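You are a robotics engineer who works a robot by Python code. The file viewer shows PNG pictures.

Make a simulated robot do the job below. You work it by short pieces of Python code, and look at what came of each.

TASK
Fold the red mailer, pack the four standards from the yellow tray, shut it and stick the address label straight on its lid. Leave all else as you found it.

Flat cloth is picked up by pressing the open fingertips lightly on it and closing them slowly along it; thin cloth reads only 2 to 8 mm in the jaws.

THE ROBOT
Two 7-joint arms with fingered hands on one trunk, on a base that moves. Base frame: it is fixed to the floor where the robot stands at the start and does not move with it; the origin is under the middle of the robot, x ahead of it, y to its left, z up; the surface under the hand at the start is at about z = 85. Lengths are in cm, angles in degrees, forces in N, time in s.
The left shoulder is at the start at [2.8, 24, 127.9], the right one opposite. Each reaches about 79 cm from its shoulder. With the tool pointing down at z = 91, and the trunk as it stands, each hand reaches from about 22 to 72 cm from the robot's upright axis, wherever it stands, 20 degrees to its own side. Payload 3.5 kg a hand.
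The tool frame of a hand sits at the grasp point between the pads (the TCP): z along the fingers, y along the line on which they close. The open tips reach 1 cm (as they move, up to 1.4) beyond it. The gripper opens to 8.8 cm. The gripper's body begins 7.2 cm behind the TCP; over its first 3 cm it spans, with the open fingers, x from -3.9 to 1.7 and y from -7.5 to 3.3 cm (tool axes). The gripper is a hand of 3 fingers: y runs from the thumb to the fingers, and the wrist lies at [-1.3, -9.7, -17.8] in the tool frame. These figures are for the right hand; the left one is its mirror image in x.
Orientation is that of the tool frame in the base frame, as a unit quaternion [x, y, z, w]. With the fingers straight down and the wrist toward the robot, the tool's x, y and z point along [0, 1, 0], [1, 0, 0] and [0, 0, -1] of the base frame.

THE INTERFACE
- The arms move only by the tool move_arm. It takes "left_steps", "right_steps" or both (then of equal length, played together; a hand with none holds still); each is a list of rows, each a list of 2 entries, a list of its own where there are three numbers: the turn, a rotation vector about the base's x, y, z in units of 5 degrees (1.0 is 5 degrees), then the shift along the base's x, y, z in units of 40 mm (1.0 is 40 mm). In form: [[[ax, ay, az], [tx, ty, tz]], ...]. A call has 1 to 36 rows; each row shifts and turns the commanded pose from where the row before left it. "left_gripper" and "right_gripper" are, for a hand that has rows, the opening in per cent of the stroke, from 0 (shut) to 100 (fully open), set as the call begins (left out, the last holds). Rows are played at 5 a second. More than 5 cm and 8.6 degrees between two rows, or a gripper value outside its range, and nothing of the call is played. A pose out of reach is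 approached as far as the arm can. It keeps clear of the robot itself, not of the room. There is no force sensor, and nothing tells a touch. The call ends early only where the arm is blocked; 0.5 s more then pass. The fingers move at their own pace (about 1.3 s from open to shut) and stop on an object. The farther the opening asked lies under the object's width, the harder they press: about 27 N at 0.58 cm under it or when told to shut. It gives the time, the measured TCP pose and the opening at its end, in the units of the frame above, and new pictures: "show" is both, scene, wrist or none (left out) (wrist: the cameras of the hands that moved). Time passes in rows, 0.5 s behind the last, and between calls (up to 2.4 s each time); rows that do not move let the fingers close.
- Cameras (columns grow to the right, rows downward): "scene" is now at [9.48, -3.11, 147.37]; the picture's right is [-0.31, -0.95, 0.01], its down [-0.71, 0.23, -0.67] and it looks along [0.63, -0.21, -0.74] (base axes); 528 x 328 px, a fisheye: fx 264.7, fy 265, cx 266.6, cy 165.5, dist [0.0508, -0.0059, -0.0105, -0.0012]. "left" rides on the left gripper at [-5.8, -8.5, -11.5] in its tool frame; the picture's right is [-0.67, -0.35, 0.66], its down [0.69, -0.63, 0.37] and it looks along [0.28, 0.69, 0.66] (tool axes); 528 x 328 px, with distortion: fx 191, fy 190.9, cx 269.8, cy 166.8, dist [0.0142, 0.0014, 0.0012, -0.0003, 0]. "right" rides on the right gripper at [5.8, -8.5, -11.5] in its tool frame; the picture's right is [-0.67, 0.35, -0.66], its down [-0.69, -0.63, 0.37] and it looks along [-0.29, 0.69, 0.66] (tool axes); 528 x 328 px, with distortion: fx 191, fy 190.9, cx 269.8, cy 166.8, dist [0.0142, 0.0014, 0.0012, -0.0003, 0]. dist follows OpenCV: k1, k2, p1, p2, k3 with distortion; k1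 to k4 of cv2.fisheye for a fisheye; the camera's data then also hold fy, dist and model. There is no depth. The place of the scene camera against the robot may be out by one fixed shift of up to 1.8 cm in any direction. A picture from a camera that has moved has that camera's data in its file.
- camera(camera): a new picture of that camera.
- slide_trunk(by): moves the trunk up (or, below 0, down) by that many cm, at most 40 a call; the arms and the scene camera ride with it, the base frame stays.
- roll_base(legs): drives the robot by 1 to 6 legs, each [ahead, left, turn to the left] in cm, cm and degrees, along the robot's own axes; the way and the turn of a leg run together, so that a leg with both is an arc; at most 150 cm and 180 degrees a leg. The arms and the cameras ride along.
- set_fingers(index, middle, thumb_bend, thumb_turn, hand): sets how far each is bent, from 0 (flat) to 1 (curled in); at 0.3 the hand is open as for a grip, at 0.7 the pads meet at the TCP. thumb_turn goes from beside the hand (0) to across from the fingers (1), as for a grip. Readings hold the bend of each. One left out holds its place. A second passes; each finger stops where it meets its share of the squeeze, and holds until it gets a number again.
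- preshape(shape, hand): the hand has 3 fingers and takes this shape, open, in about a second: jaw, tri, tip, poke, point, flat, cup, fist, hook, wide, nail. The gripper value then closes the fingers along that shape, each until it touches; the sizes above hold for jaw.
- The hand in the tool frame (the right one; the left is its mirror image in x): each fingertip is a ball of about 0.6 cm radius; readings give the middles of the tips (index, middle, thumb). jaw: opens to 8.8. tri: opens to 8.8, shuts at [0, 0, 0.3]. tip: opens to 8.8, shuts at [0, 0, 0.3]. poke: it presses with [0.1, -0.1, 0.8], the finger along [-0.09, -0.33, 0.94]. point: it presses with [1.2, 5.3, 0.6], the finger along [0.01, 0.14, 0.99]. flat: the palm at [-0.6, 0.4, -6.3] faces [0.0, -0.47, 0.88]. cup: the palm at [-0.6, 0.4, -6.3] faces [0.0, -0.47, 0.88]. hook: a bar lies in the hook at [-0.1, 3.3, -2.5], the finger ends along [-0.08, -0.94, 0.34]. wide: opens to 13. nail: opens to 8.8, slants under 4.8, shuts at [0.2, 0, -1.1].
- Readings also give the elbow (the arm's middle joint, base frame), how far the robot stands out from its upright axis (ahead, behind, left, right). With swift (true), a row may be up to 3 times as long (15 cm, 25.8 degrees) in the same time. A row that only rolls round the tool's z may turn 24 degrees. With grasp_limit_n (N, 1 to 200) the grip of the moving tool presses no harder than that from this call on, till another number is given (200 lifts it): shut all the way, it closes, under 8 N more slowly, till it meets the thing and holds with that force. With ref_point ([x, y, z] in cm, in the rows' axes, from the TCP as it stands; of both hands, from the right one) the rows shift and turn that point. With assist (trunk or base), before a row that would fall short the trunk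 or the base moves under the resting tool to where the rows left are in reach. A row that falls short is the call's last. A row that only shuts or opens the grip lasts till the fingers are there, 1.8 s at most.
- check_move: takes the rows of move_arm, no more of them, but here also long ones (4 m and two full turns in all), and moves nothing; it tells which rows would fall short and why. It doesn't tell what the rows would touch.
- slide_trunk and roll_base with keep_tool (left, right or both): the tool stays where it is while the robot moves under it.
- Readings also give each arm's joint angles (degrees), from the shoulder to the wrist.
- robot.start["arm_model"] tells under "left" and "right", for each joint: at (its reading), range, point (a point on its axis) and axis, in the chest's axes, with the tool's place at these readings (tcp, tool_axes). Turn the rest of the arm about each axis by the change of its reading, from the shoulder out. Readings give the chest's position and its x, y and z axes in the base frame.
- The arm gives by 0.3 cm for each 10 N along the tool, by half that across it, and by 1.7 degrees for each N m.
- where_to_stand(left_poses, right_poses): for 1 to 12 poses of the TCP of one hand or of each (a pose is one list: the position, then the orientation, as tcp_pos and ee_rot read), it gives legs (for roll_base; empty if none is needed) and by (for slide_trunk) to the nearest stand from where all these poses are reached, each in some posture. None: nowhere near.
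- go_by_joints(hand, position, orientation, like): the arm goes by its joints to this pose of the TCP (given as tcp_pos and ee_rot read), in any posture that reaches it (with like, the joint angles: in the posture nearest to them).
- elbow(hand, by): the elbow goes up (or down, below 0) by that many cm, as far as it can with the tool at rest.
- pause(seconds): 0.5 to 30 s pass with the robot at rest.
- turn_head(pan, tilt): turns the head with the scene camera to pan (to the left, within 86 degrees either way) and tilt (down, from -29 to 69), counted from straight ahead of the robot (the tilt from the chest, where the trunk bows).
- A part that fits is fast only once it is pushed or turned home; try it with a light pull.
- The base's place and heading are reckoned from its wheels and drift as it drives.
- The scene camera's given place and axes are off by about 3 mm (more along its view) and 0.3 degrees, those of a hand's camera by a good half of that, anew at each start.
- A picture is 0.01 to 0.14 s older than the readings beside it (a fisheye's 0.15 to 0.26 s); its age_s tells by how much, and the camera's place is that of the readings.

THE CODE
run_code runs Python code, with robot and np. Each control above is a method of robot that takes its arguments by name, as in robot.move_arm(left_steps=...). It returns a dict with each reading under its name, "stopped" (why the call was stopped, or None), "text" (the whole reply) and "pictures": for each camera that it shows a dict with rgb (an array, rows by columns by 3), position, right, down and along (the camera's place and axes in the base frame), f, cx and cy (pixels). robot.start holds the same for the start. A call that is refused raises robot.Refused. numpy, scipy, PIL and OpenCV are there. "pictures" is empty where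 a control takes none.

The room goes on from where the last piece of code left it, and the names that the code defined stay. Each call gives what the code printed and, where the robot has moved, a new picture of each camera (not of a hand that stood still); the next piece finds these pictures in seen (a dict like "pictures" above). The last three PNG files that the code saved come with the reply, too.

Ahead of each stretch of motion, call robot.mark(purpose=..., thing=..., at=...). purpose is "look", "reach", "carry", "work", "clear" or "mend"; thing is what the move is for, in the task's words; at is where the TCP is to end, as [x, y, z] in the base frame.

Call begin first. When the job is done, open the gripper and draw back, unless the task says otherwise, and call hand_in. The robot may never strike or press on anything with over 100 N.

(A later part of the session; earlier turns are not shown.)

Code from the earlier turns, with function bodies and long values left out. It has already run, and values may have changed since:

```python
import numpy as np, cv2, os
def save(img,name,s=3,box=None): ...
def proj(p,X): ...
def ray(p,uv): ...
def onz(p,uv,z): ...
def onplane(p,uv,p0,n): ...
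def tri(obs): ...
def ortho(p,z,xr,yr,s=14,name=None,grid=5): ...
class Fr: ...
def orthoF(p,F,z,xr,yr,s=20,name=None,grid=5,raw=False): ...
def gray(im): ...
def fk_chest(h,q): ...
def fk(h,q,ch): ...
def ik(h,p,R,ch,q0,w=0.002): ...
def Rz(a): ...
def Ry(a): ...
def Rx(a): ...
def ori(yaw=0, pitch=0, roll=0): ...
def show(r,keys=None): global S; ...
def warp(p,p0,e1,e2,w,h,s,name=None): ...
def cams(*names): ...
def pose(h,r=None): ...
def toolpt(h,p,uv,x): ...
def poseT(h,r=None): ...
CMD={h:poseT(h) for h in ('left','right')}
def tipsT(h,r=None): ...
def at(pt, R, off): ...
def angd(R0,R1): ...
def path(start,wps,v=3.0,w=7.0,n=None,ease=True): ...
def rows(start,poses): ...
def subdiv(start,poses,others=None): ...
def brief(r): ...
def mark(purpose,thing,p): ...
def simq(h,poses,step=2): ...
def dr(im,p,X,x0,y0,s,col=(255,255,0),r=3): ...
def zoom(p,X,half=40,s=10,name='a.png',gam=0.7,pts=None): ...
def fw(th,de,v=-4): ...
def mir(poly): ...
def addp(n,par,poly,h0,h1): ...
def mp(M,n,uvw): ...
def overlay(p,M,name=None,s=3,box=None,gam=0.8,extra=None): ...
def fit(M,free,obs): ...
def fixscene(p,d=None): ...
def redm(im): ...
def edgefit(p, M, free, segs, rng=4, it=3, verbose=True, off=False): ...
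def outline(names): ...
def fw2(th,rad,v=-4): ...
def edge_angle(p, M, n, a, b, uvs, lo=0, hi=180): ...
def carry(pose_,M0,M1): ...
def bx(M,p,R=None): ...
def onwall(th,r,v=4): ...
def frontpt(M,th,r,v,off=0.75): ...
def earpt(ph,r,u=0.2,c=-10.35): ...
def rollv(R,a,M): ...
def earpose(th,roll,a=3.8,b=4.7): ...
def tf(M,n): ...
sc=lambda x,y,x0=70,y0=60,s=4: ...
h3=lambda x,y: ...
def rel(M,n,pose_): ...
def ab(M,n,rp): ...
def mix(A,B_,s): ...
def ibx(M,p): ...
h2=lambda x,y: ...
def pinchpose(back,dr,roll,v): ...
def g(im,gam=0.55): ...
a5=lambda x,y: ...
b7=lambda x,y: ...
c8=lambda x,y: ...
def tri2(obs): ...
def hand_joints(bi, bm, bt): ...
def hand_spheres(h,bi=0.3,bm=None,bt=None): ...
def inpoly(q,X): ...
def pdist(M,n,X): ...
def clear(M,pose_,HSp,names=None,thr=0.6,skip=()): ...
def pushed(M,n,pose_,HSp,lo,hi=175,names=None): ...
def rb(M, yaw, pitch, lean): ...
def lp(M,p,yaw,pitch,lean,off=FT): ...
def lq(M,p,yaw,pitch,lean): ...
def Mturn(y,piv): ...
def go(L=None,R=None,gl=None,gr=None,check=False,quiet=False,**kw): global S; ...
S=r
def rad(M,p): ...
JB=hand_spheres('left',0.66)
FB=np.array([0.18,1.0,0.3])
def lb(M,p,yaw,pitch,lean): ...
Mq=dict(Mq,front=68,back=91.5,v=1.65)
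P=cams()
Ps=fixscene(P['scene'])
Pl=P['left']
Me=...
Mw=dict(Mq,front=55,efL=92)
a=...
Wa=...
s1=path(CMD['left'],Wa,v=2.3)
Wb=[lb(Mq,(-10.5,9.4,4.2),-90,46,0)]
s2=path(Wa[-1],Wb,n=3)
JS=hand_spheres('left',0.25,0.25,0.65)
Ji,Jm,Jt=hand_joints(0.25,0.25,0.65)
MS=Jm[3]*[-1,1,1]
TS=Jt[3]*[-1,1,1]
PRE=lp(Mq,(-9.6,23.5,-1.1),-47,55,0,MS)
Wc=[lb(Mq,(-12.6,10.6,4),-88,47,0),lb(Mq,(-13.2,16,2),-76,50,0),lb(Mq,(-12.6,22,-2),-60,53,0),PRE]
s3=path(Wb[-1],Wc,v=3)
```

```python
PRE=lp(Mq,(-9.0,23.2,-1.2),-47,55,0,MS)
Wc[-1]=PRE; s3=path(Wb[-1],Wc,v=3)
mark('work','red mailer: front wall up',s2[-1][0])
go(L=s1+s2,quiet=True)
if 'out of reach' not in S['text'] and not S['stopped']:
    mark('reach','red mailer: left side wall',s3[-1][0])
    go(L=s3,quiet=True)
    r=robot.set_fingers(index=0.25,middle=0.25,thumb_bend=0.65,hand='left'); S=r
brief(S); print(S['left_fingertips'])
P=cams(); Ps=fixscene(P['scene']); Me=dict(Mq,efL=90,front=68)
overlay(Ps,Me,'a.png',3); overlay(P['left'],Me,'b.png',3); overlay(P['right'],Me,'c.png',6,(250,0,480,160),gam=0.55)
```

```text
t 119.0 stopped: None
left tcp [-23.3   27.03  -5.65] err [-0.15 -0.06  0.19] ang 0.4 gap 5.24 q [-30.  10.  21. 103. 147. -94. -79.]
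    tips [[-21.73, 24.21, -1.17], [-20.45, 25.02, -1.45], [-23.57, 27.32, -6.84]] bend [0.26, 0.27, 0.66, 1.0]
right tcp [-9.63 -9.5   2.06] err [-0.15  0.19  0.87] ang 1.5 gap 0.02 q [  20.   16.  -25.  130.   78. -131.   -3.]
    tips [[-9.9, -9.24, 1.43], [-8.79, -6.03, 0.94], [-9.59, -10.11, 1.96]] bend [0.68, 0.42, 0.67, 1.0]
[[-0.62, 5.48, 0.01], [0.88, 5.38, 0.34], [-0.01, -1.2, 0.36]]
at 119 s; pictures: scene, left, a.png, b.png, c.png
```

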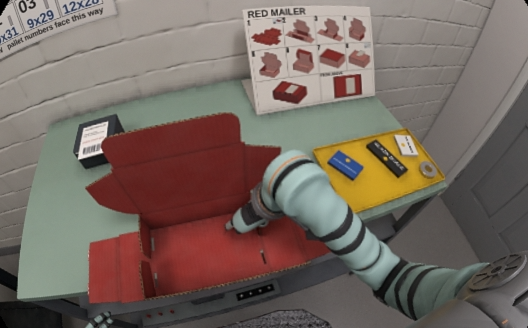

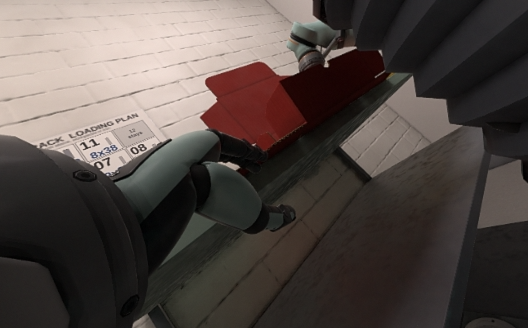

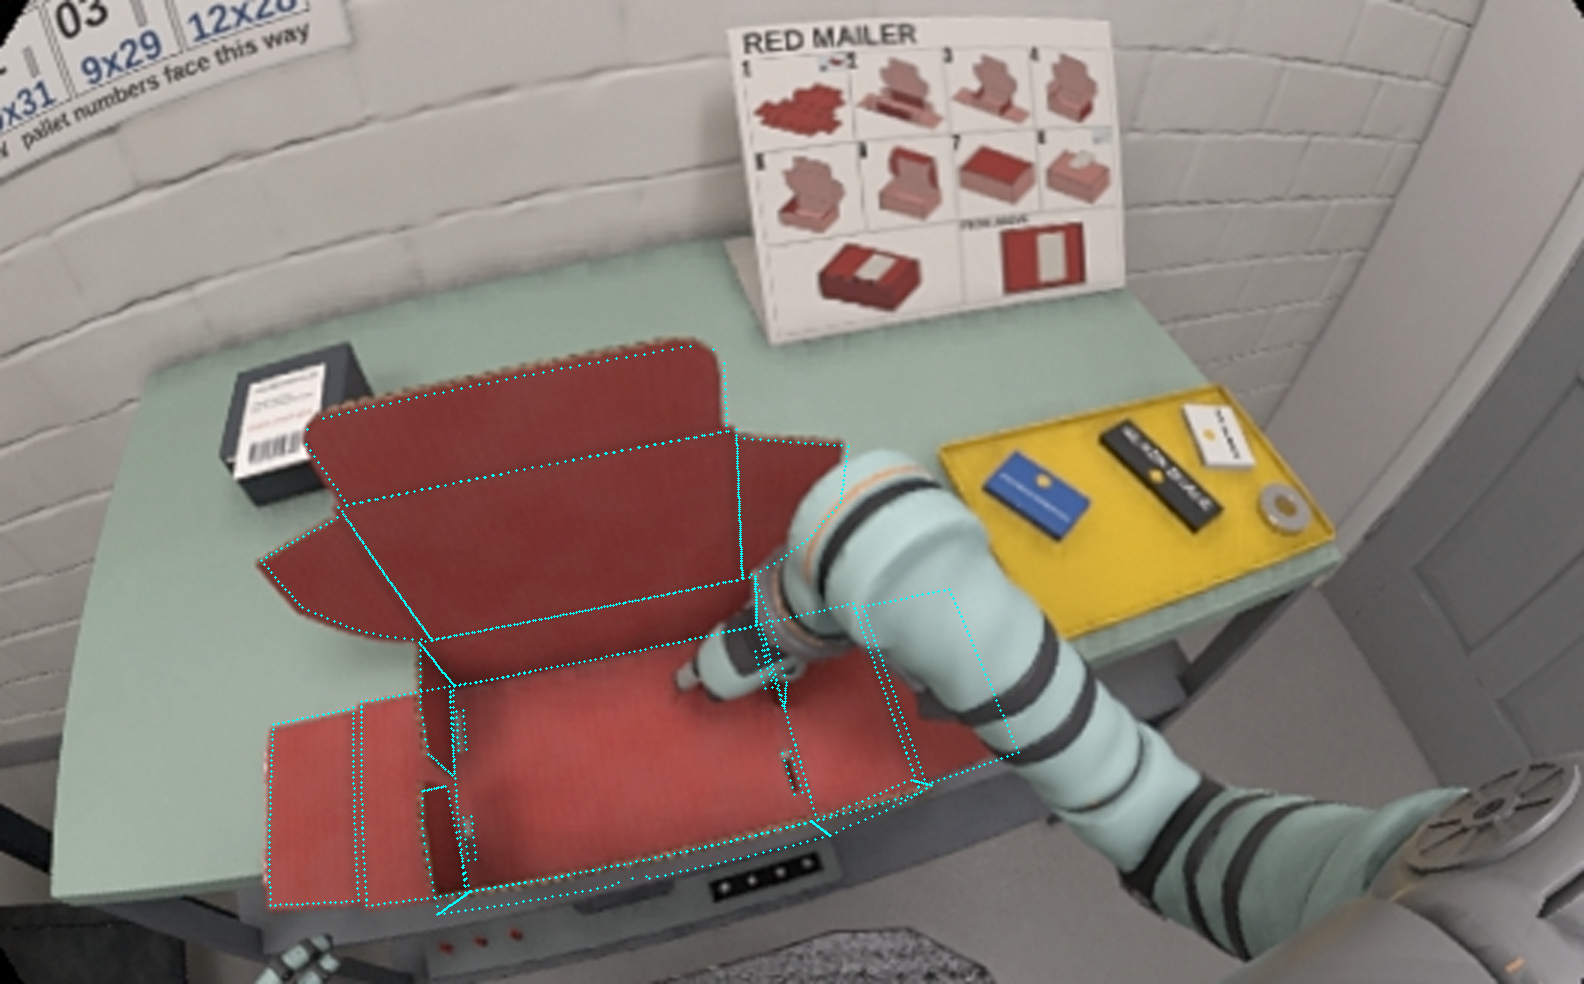

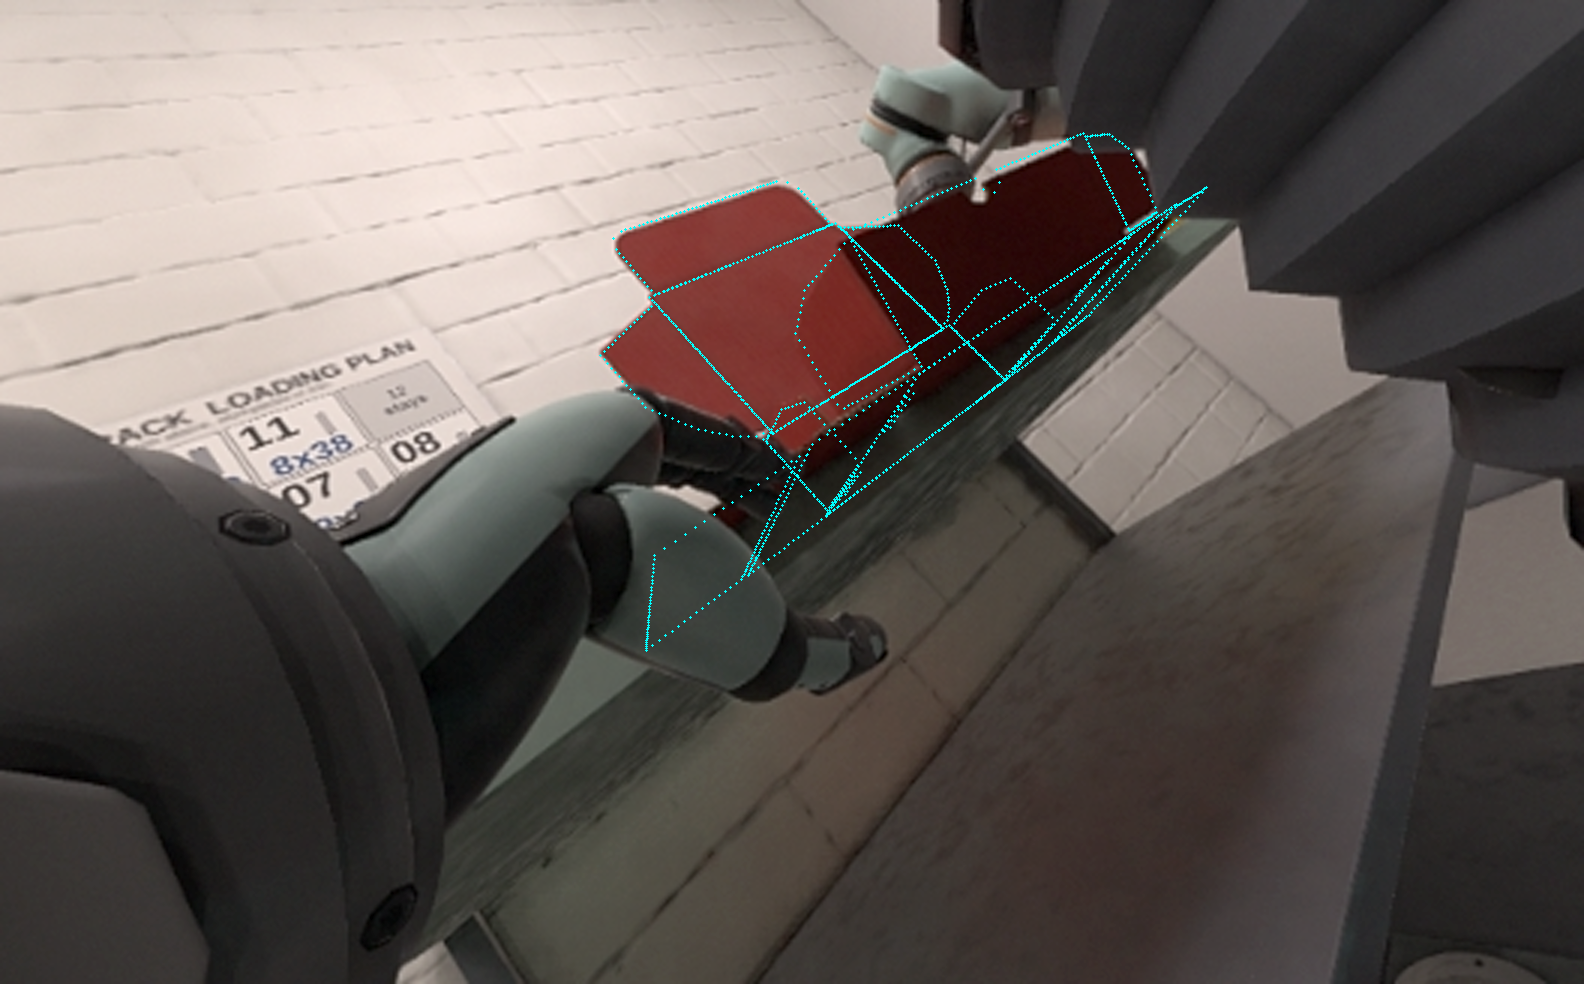

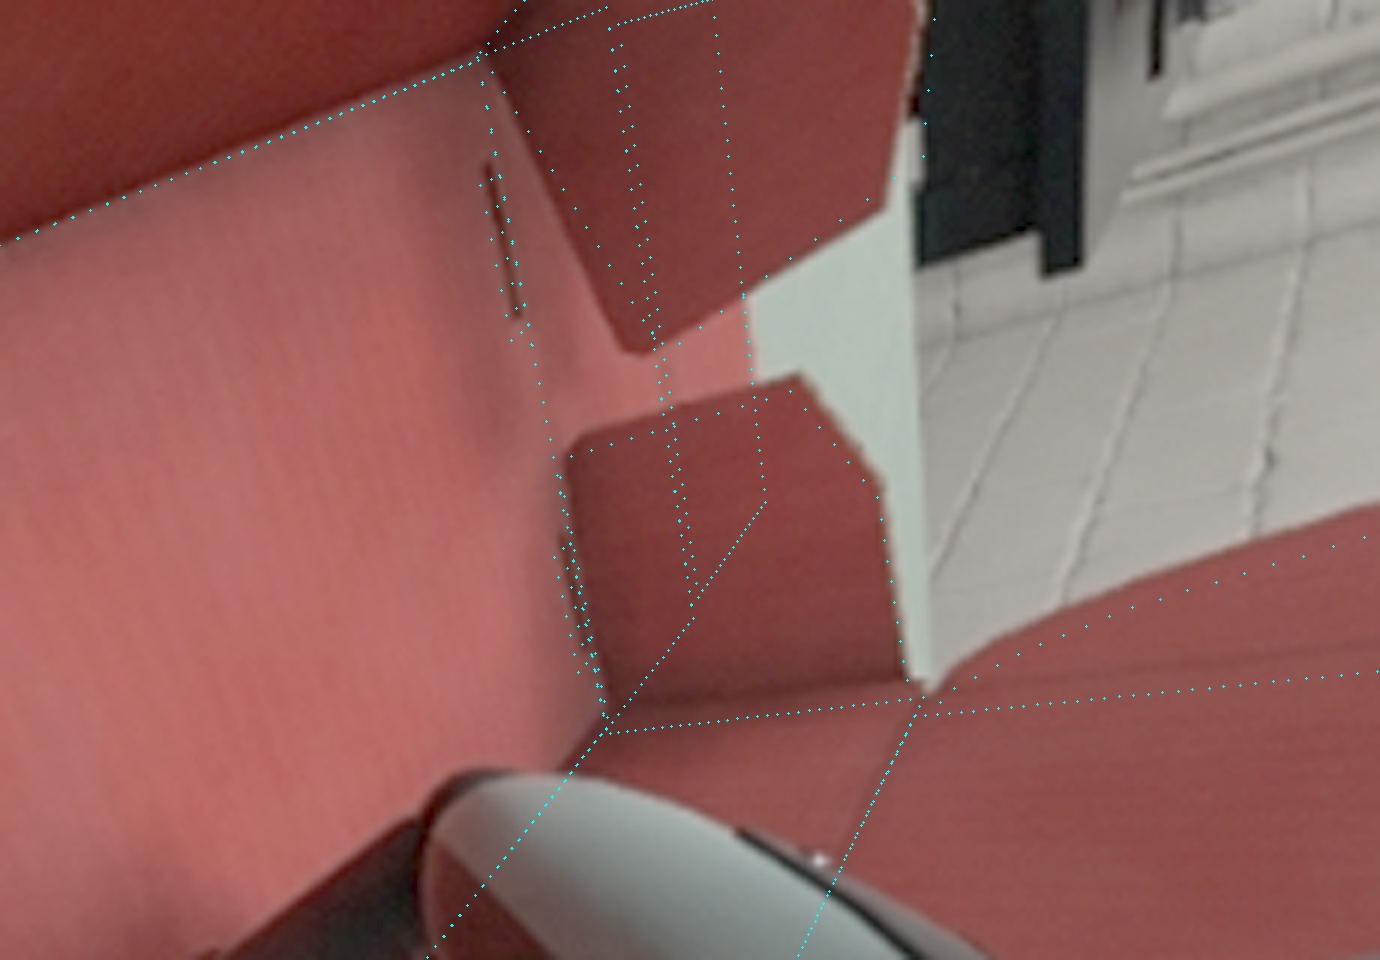

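```python
Mq=dict(Mq,efL=90,front=72,ebL=87)
MS=np.array([0.88,5.38,0.34]); TS=np.array([0,-1.2,0.36])
def Ms_(ph,be=None,M=None,sd='L'):
    be=float(np.clip(0.24*(ph+7)-7,0,11.5)) if be is None else be
    m=dict(M or Mq); m['side'+sd]=ph; m['sp'+sd]=be; m['in'+sd]=be; return m
def sidepose(m,u,s,yaw,pitch,lean=0,off=0.72):
    return at(mp(m,'inL',(u,19.35+s,-off)),rb(m,yaw,pitch,lean),MS)
K=[(-7,-5.7,2.0,-47,55),(0,-5.7,2.0,-47,55),(15,-5.6,2.0,-47,55),(30,-5.4,2.0,-50,55),(45,-5.2,2.0,-56,54),(58,-4.6,2.0,-65,52),(70,-3,2.0,-76,50),(80,-1.3,2.0,-85,49),(87,-0.5,2.0,-89,48)]
W=[sidepose(Ms_(k[0]),*k[1:]) for k in K]
W[0]=(W[1][0]+np.array([0,0,-1.3]),W[1][1])
for k,p in zip(K,W):
    m=Ms_(max(k[0],0)); print(k[0],(p[0]+p[1]@MS).round(1),clear(m,p,JS,thr=0.9))
s1=path(CMD['left'],W,v=1.6,w=5); print(len(s1))
simq('left',s1,3); r=go(L=s1,check=True)
```

```text
-7 [-17.2  23.2  -1.8] ['inL/middleM -0.37']
0 [-17.2  23.2  -0.5] ['spL/indexD 0.68', 'inL/middleD -0.64']
15 [-17.1  23.1   2. ] ['spL/indexD 0.79', 'inL/middleM -0.68']
30 [-16.9  22.2   4.5] ['inL/indexD -0.62']
45 [-16.8  20.6   6.9] ['inL/indexD -0.60']
58 [-16.3  18.7   8.5] ['inL/indexD -0.39']
70 [-14.8  16.5   9.5] ['inL/indexD 0.01']
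80 [-13.1  14.8   9.9] ['inL/middleD 0.22']
87 [-12.4  13.6  10. ] ['inL/middleD 0.26']
18
2 [-26.   8.  19. 102. 142. -90. -79.] err 0.00 elbow [-56.  29.   6.] wrist [-32.  41.  -4.]
5 [-28.   9.  19. 109. 141. -87. -75.] err 0.00 elbow [-57.  29.   7.] wrist [-32.  41.  -1.]
8 [-27.  15.  17. 118. 140. -85. -65.] err 0.00 elbow [-57.  32.   7.] wrist [-30.  41.   4.]
11 [-18.  26.  12. 119. 141. -88. -56.] err 0.00 elbow [-52.  38.   7.] wrist [-23.  40.   8.]
14 [ -5.  33.   5. 113. 145. -93. -51.] err 0.00 elbow [-45.  41.   7.] wrist [-16.  39.  10.]
17 [  4.  35.  -1. 108. 147. -97. -48.] err 0.00 elbow [-40.  42.   7.] wrist [-11.  37.  11.]
left 18 rows; max step 1.8 cm 5.4 deg
every row is in reach
left fingertips at the last pose, as now bent (base frame): [[43.7, -14.9, 95.5], [45.0, -15.6, 95.2], [45.6, -11.1, 90.3]]
at 119 s; pictures: scene
```

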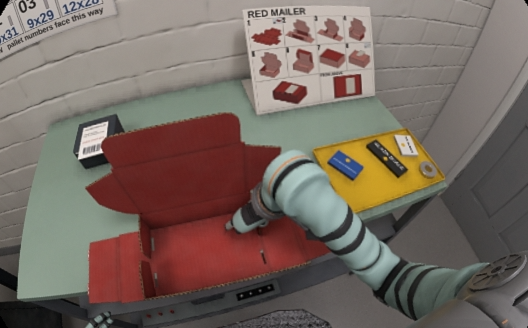

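```python
W[0]=(W[1][0]+np.array([0,0,-1.8]),W[1][1]); W[1]=(W[1][0]+np.array([0,0,-0.4]),W[1][1])
s1=path(CMD['left'],W[:7],v=1.6,w=5)
mark('work','red mailer: left side wall up',s1[-1][0])
go(L=s1)
P=cams(); Ps=fixscene(P['scene']); Me=Ms_(71)
overlay(Ps,Me,'a.png',3); overlay(P['left'],Me,'b.png',3); overlay(P['right'],Me,'c.png',6,(250,0,480,160),gam=0.55)
```

```text
t 122.3 stopped: None
left tcp [-16.5   19.97   5.81] err [-0.12 -0.05  0.24] ang 0.2 gap 5.94 q [-11.  35.   6. 117. 144. -85. -55.]
    tips [[-16.43, 16.22, 10.78], [-14.86, 16.37, 10.03], [-16.61, 20.46, 4.66]] bend [0.19, 0.25, 0.66, 1.0]
right tcp [-9.62 -9.46  2.06] err [-0.14  0.23  0.87] ang 1.5 gap 0.02 q [  20.   16.  -25.  130.   78. -132.   -2.]
    tips [[-9.89, -9.21, 1.43], [-8.79, -6.0, 0.94], [-9.58, -10.08, 1.96]] bend [0.68, 0.43, 0.67, 1.0]
at 122 s; pictures: scene, left, a.png, b.png, c.png
```

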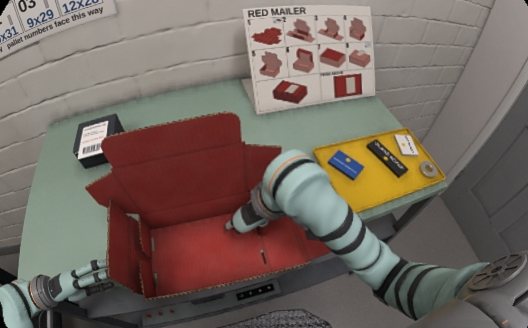

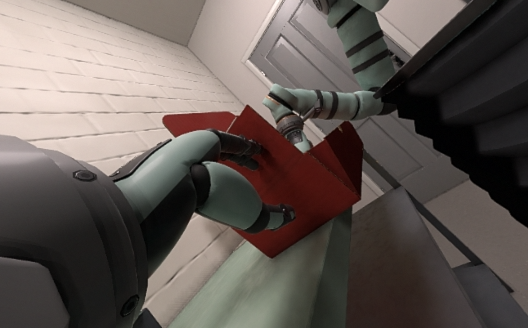

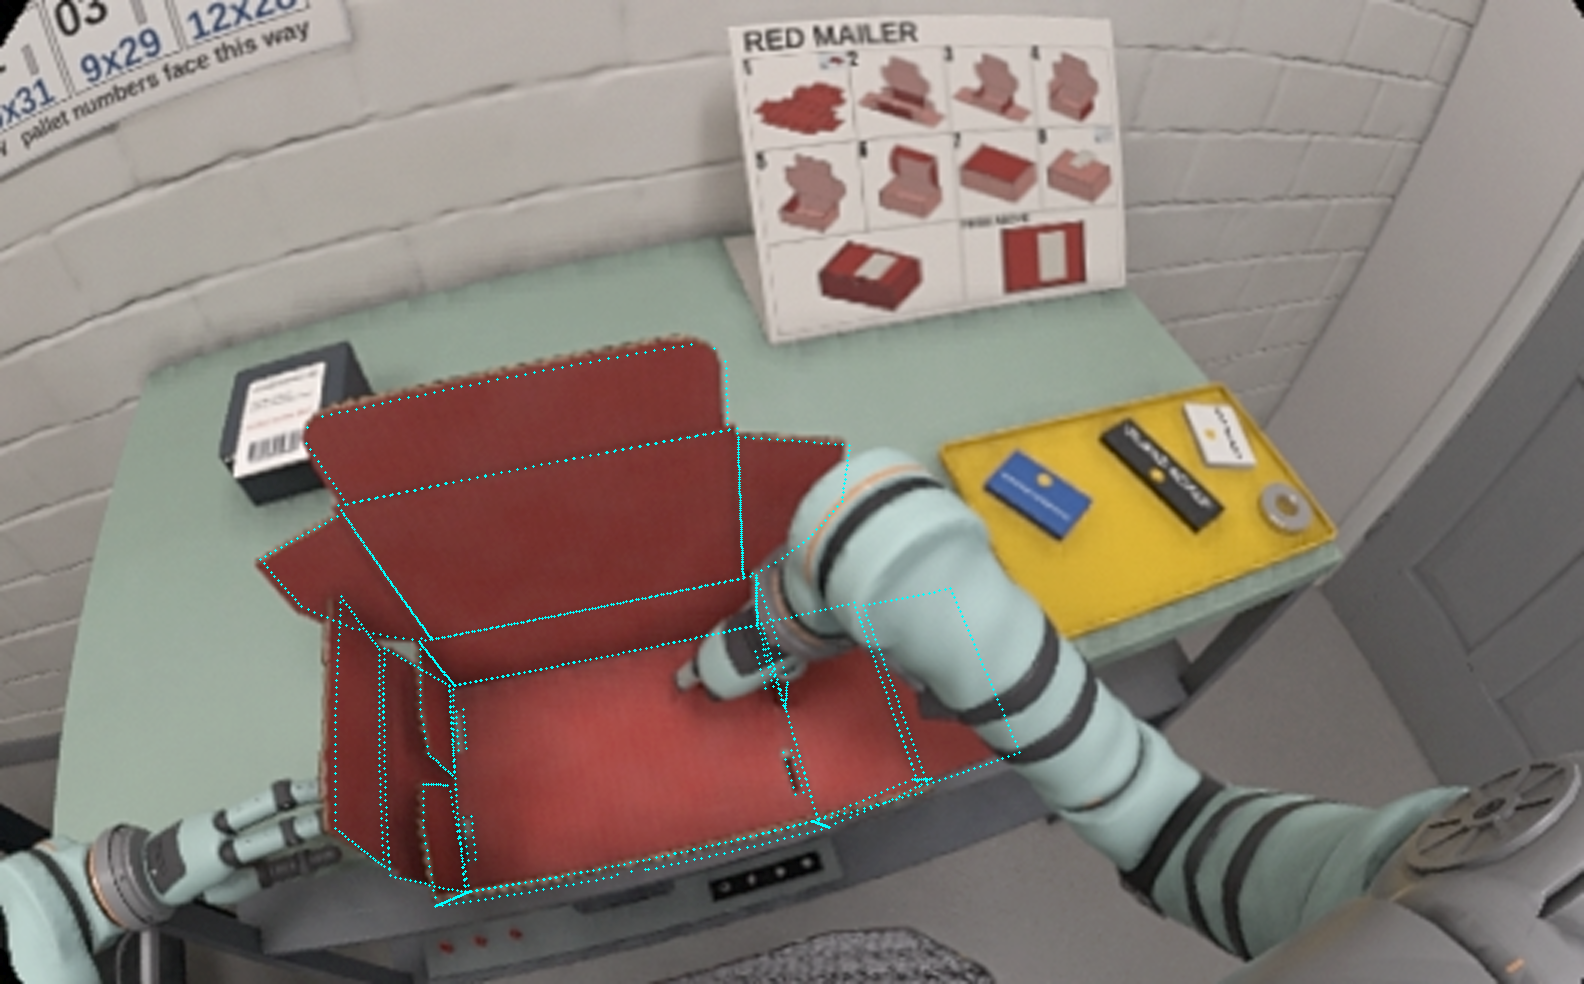

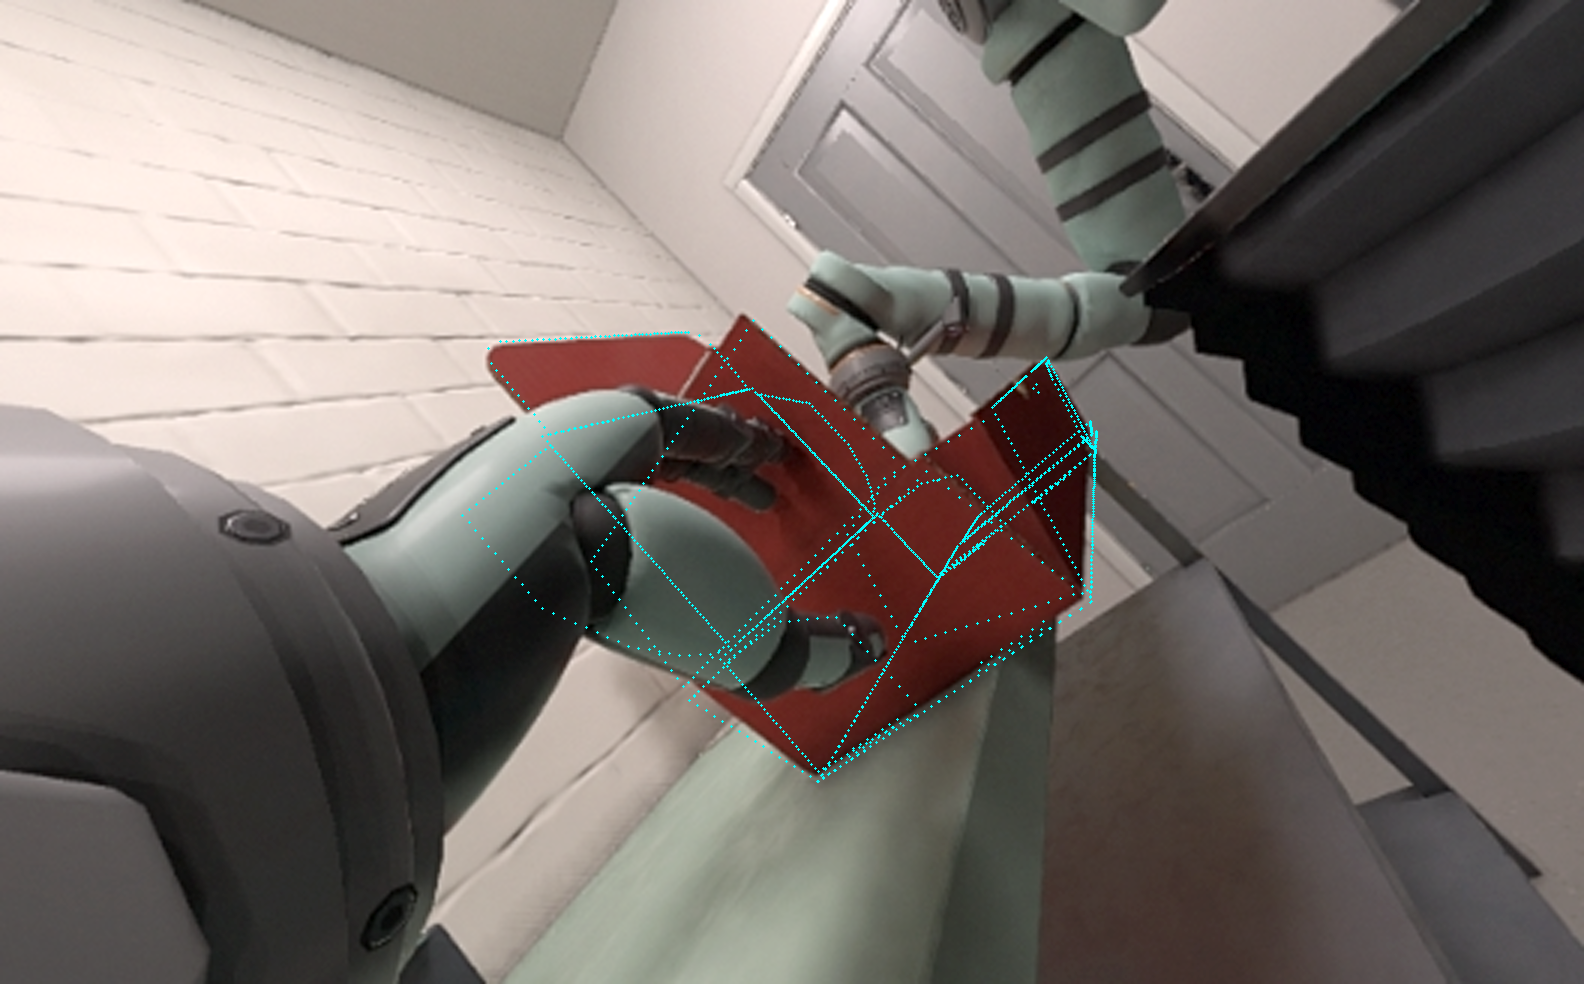

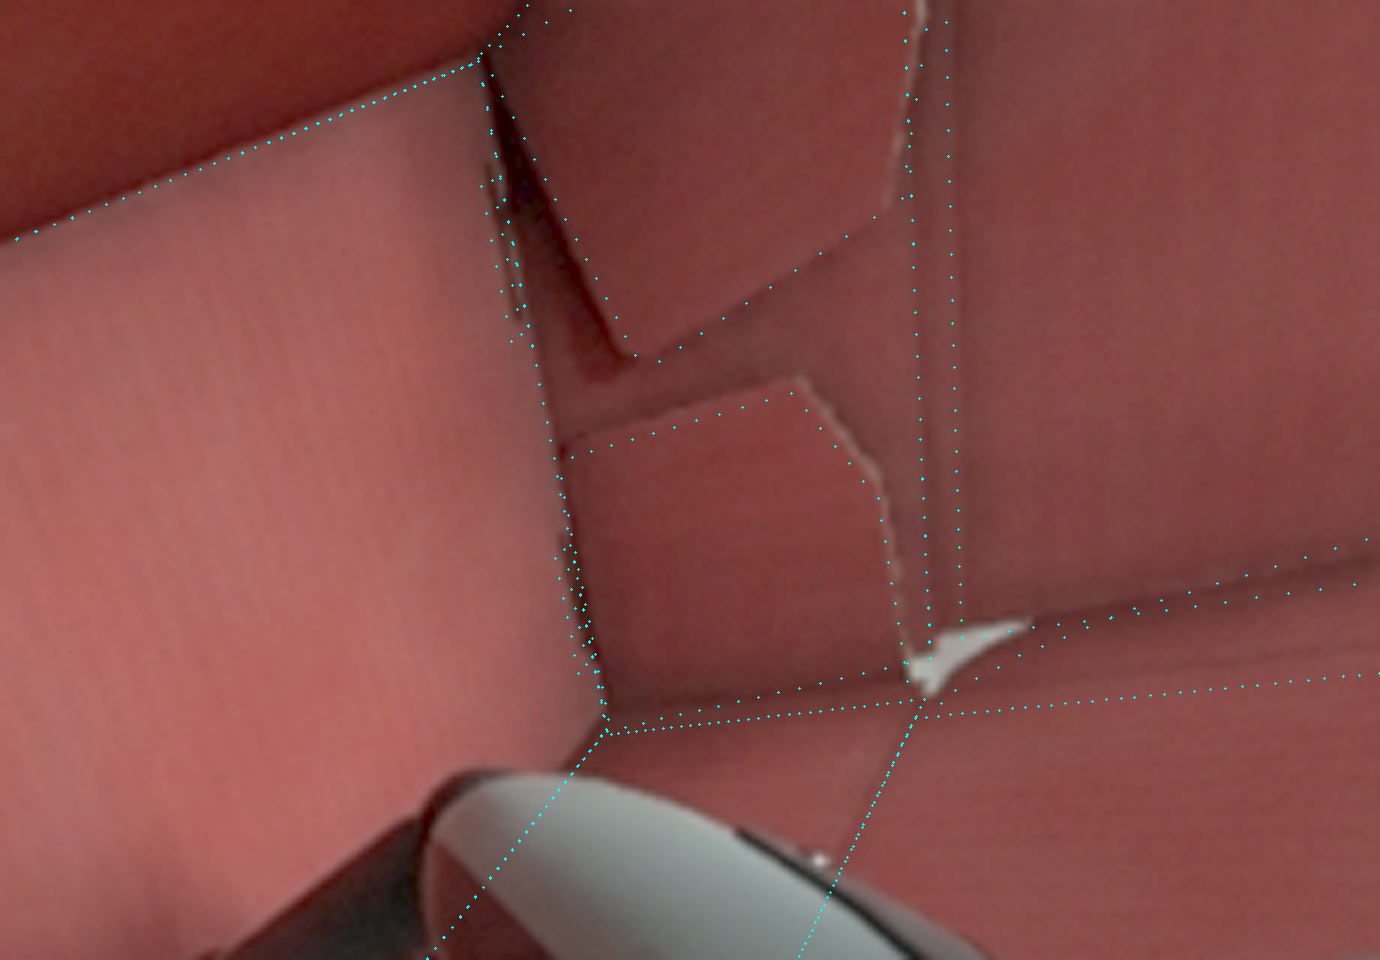

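```python
Pr,Pl=P['right'],P['left']
print(S['left_fingertips'])
obs=[(Pl,'inL',(-6.85,26.3),h3(743,315)),(Pl,'sideL',(-7.55,18.75),h3(927,462)),(Pl,'sideL',(7.55,11.65),h3(818,777)),(Pl,'sideL',(-7.55,11.65),h3(1084,598)),
(Ps,'inL',(6.85,26.3),h3(332,598)),(Ps,'inL',(-6.85,26.3),h3(326,832)),(Ps,'sideL',(-7.55,18.75),h3(388,878)),(Ps,'lid',(29.15,10.4),h3(343,502)),(Ps,'flL',(26.2,16.6),h3(257,561)),(Ps,'flR',(26.2,-16.6),h3(845,441))]
Me=fit(Ms_(71),['u','v','sideL','spL','inL','w'],obs)
print([(((t-tf(Me,'inL')[1])@tf(Me,'inL')[0])).round(2) for t in tipsT('left')])
save(g(Pr['rgb']),'a.png',3); save(g(Ps['rgb']),'b.png',9,(70,170,190,310))
```

```text
[[-0.68, 6.18, -0.38], [0.89, 5.71, 0.23], [-0.01, -1.2, 0.36]]
{'u': -12.49, 'v': 1.64, 'sideL': 71.78, 'spL': -14.85, 'inL': 34.05, 'w': 0.23} res [ 0.1  0.2 -1.   0.6 -0.7  0.1  1.7 -0.8  0.  -0.1 -0.3 -0.8  0.6 -0.8 -2.1  0.8  0.5 -1.   1.7  0.8]
[array([-4.57, 22.53, -0.25]), array([-3.01, 21.78, -0.45]), array([-4.93, 16.34, -4.37])]
at 122 s; pictures: a.png, b.png
```

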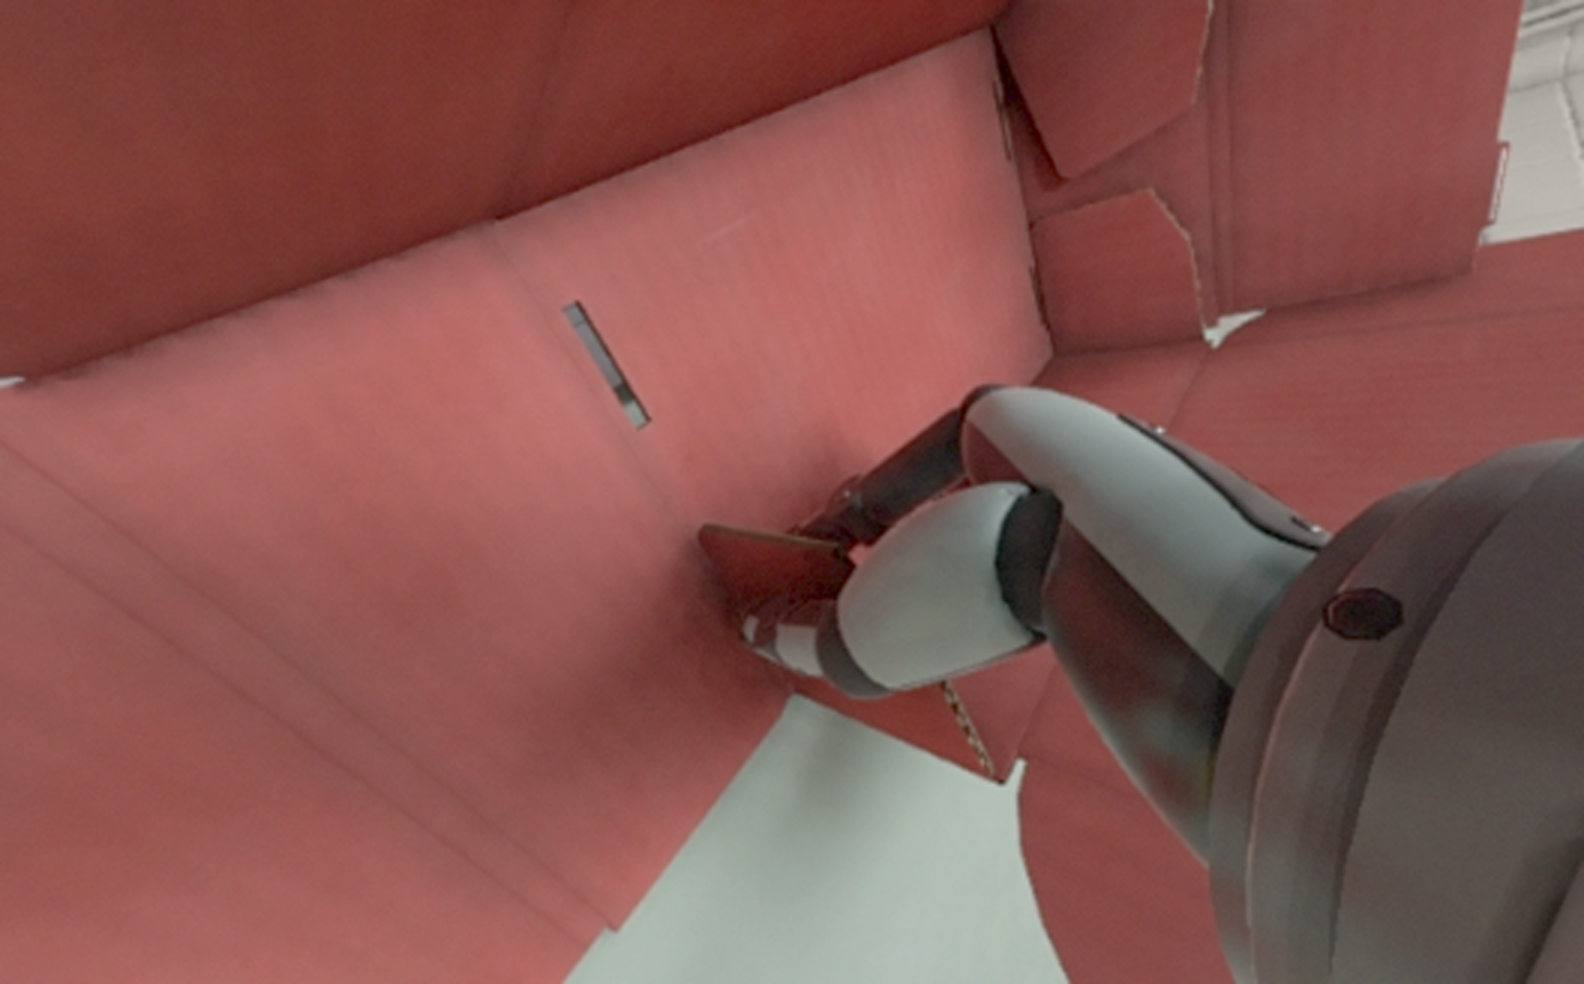

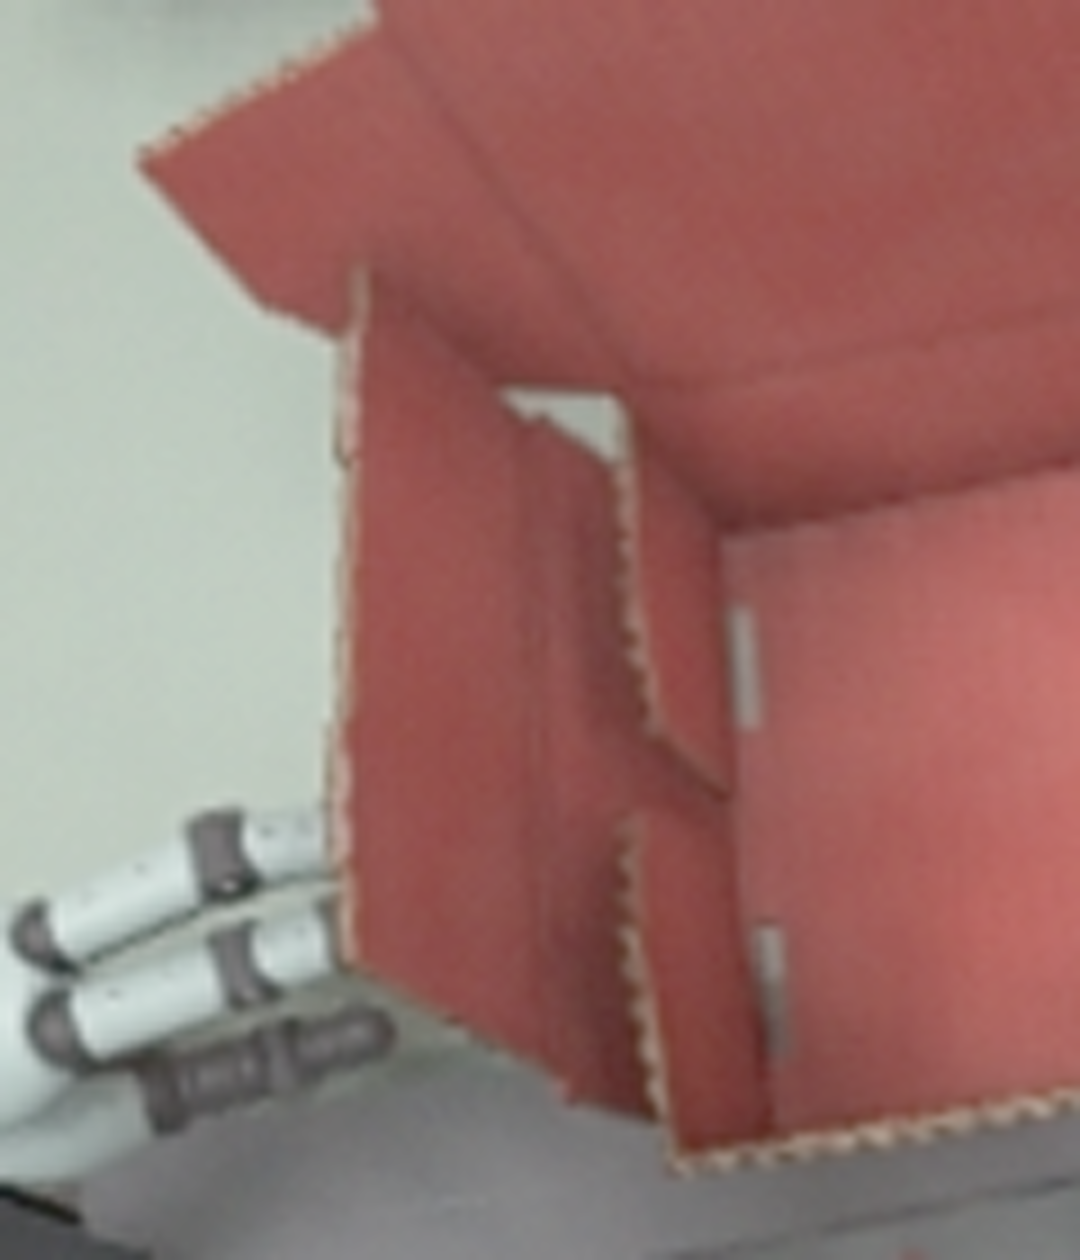

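```python
Mq=dict(Mq,u=-12.45,v=1.65,front=73)
MS=np.array([0.1,5.75,0.0])
def sidepose(m,u,s,yaw,pitch,lean=0,off=0.66):
    return at(mp(m,'inL',(u,19.35+s,-off)),rb(m,yaw,pitch,lean),MS)
K=[(80,21,-2.2,2.5,-83,49),(89,26,-1.0,2.4,-90,48),(90,50,-0.7,2.4,-90,48),(90,75,-0.7,2.9,-90,47),(90,93,-0.7,3.6,-90,42),(90,108,-0.7,4.4,-90,35)]
W=[sidepose(Ms_(k[0],k[1]/2),*k[2:]) for k in K]
for k,p in zip(K,W):
    m=Ms_(k[0],k[1]/2); print(k[:2],ibx(Mq,p[0]+p[1]@MS).round(2),ibx(Mq,p[0]+p[1]@TS).round(2),clear(m,p,JS,thr=0.6))
s1=path(CMD['left'],W,v=1.3,w=4); print(len(s1))
simq('left',s1,3); r=go(L=s1,check=True)
```

```text
(80, 21) [-2.2  13.05 10.34] [-2.82 17.29  4.86] ['inL/middleD 0.13']
(89, 26) [-1.   11.23 10.31] [-1.1  15.62  4.9 ] ['inL/middleD 0.02']
(90, 50) [-0.7   9.98  9.86] [-0.8  14.37  4.46] ['inL/middleD -0.03']
(90, 75) [-0.7   8.65  9.13] [-0.8  13.13  3.81] ['inL/middleD -0.07']
(90, 93) [-0.7   7.59  8.15] [-0.8  12.51  3.24] ['efL/thumbD 0.60', 'sideL/thumbD 0.20', 'inL/indexD -0.11']
(90, 108) [-0.7   6.78  6.89] [-0.8  12.26  2.61] ['efL/thumbD 0.33', 'sideL/thumbD -0.05', 'inL/indexD -0.15']
11
2 [ -2.  37.   0. 112. 146. -88. -53.] err 0.00 elbow [-43.  43.   8.] wrist [-15.  38.  10.]
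5 [  6.  36.  -7. 107. 145. -91. -51.] err 0.00 elbow [-38.  42.   7.] wrist [-11.  35.  10.]
8 [  8.  36. -10. 111. 134. -87. -47.] err 0.00 elbow [-37.  42.   7.] wrist [-11.  32.  12.]
10 [  9.  37. -12. 113. 129. -87. -43.] err 0.00 elbow [-37.  42.   8.] wrist [-11.  31.  13.]
left 11 rows; max step 1.4 cm 3.7 deg
every row is in reach
left fingertips at the last pose, as now bent (base frame): [[42.3, -20.2, 92.7], [43.8, -20.7, 91.9], [44.9, -15.1, 87.9]]
at 122 s; pictures: scene
```

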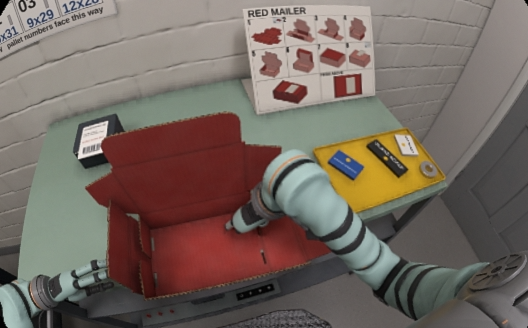

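```python
W[-1]=(W[-1][0]+np.array([0,0.15,-0.2]),W[-1][1])
s1=path(CMD['left'],W,v=1.3,w=4)
mark('work','red mailer: left inner wall over the ears',s1[-1][0])
go(L=s1); print(S['left_fingertips'])
P=cams(); Ps=fixscene(P['scene']); Me=dict(Ms_(90,54),front=80)
overlay(Ps,Me,'a.png',3); overlay(P['left'],Me,'b.png',3); overlay(P['right'],Me,'c.png',6,(250,0,480,160),gam=0.55)
```

```text
t 125.0 stopped: None
left tcp [-12.68  13.31   3.76] err [ 0.07 -0.    0.37] ang 0.7 gap 6.05 q [  9.  38. -12. 113. 131. -86. -44.]
    tips [[-13.57, 8.55, 7.68], [-11.81, 8.51, 6.98], [-12.72, 14.16, 2.7]] bend [0.19, 0.25, 0.65, 1.0]
right tcp [-9.62 -9.48  2.06] err [-0.14  0.2   0.87] ang 1.5 gap 0.02 q [  20.   16.  -25.  130.   78. -132.   -2.]
    tips [[-9.89, -9.23, 1.43], [-8.78, -6.02, 0.94], [-9.59, -10.1, 1.96]] bend [0.68, 0.42, 0.67, 1.0]
[[-0.68, 6.18, -0.38], [1.08, 5.74, 0.16], [-0.08, -1.31, 0.37]]
at 125 s; pictures: scene, left, a.png, b.png, c.png
```

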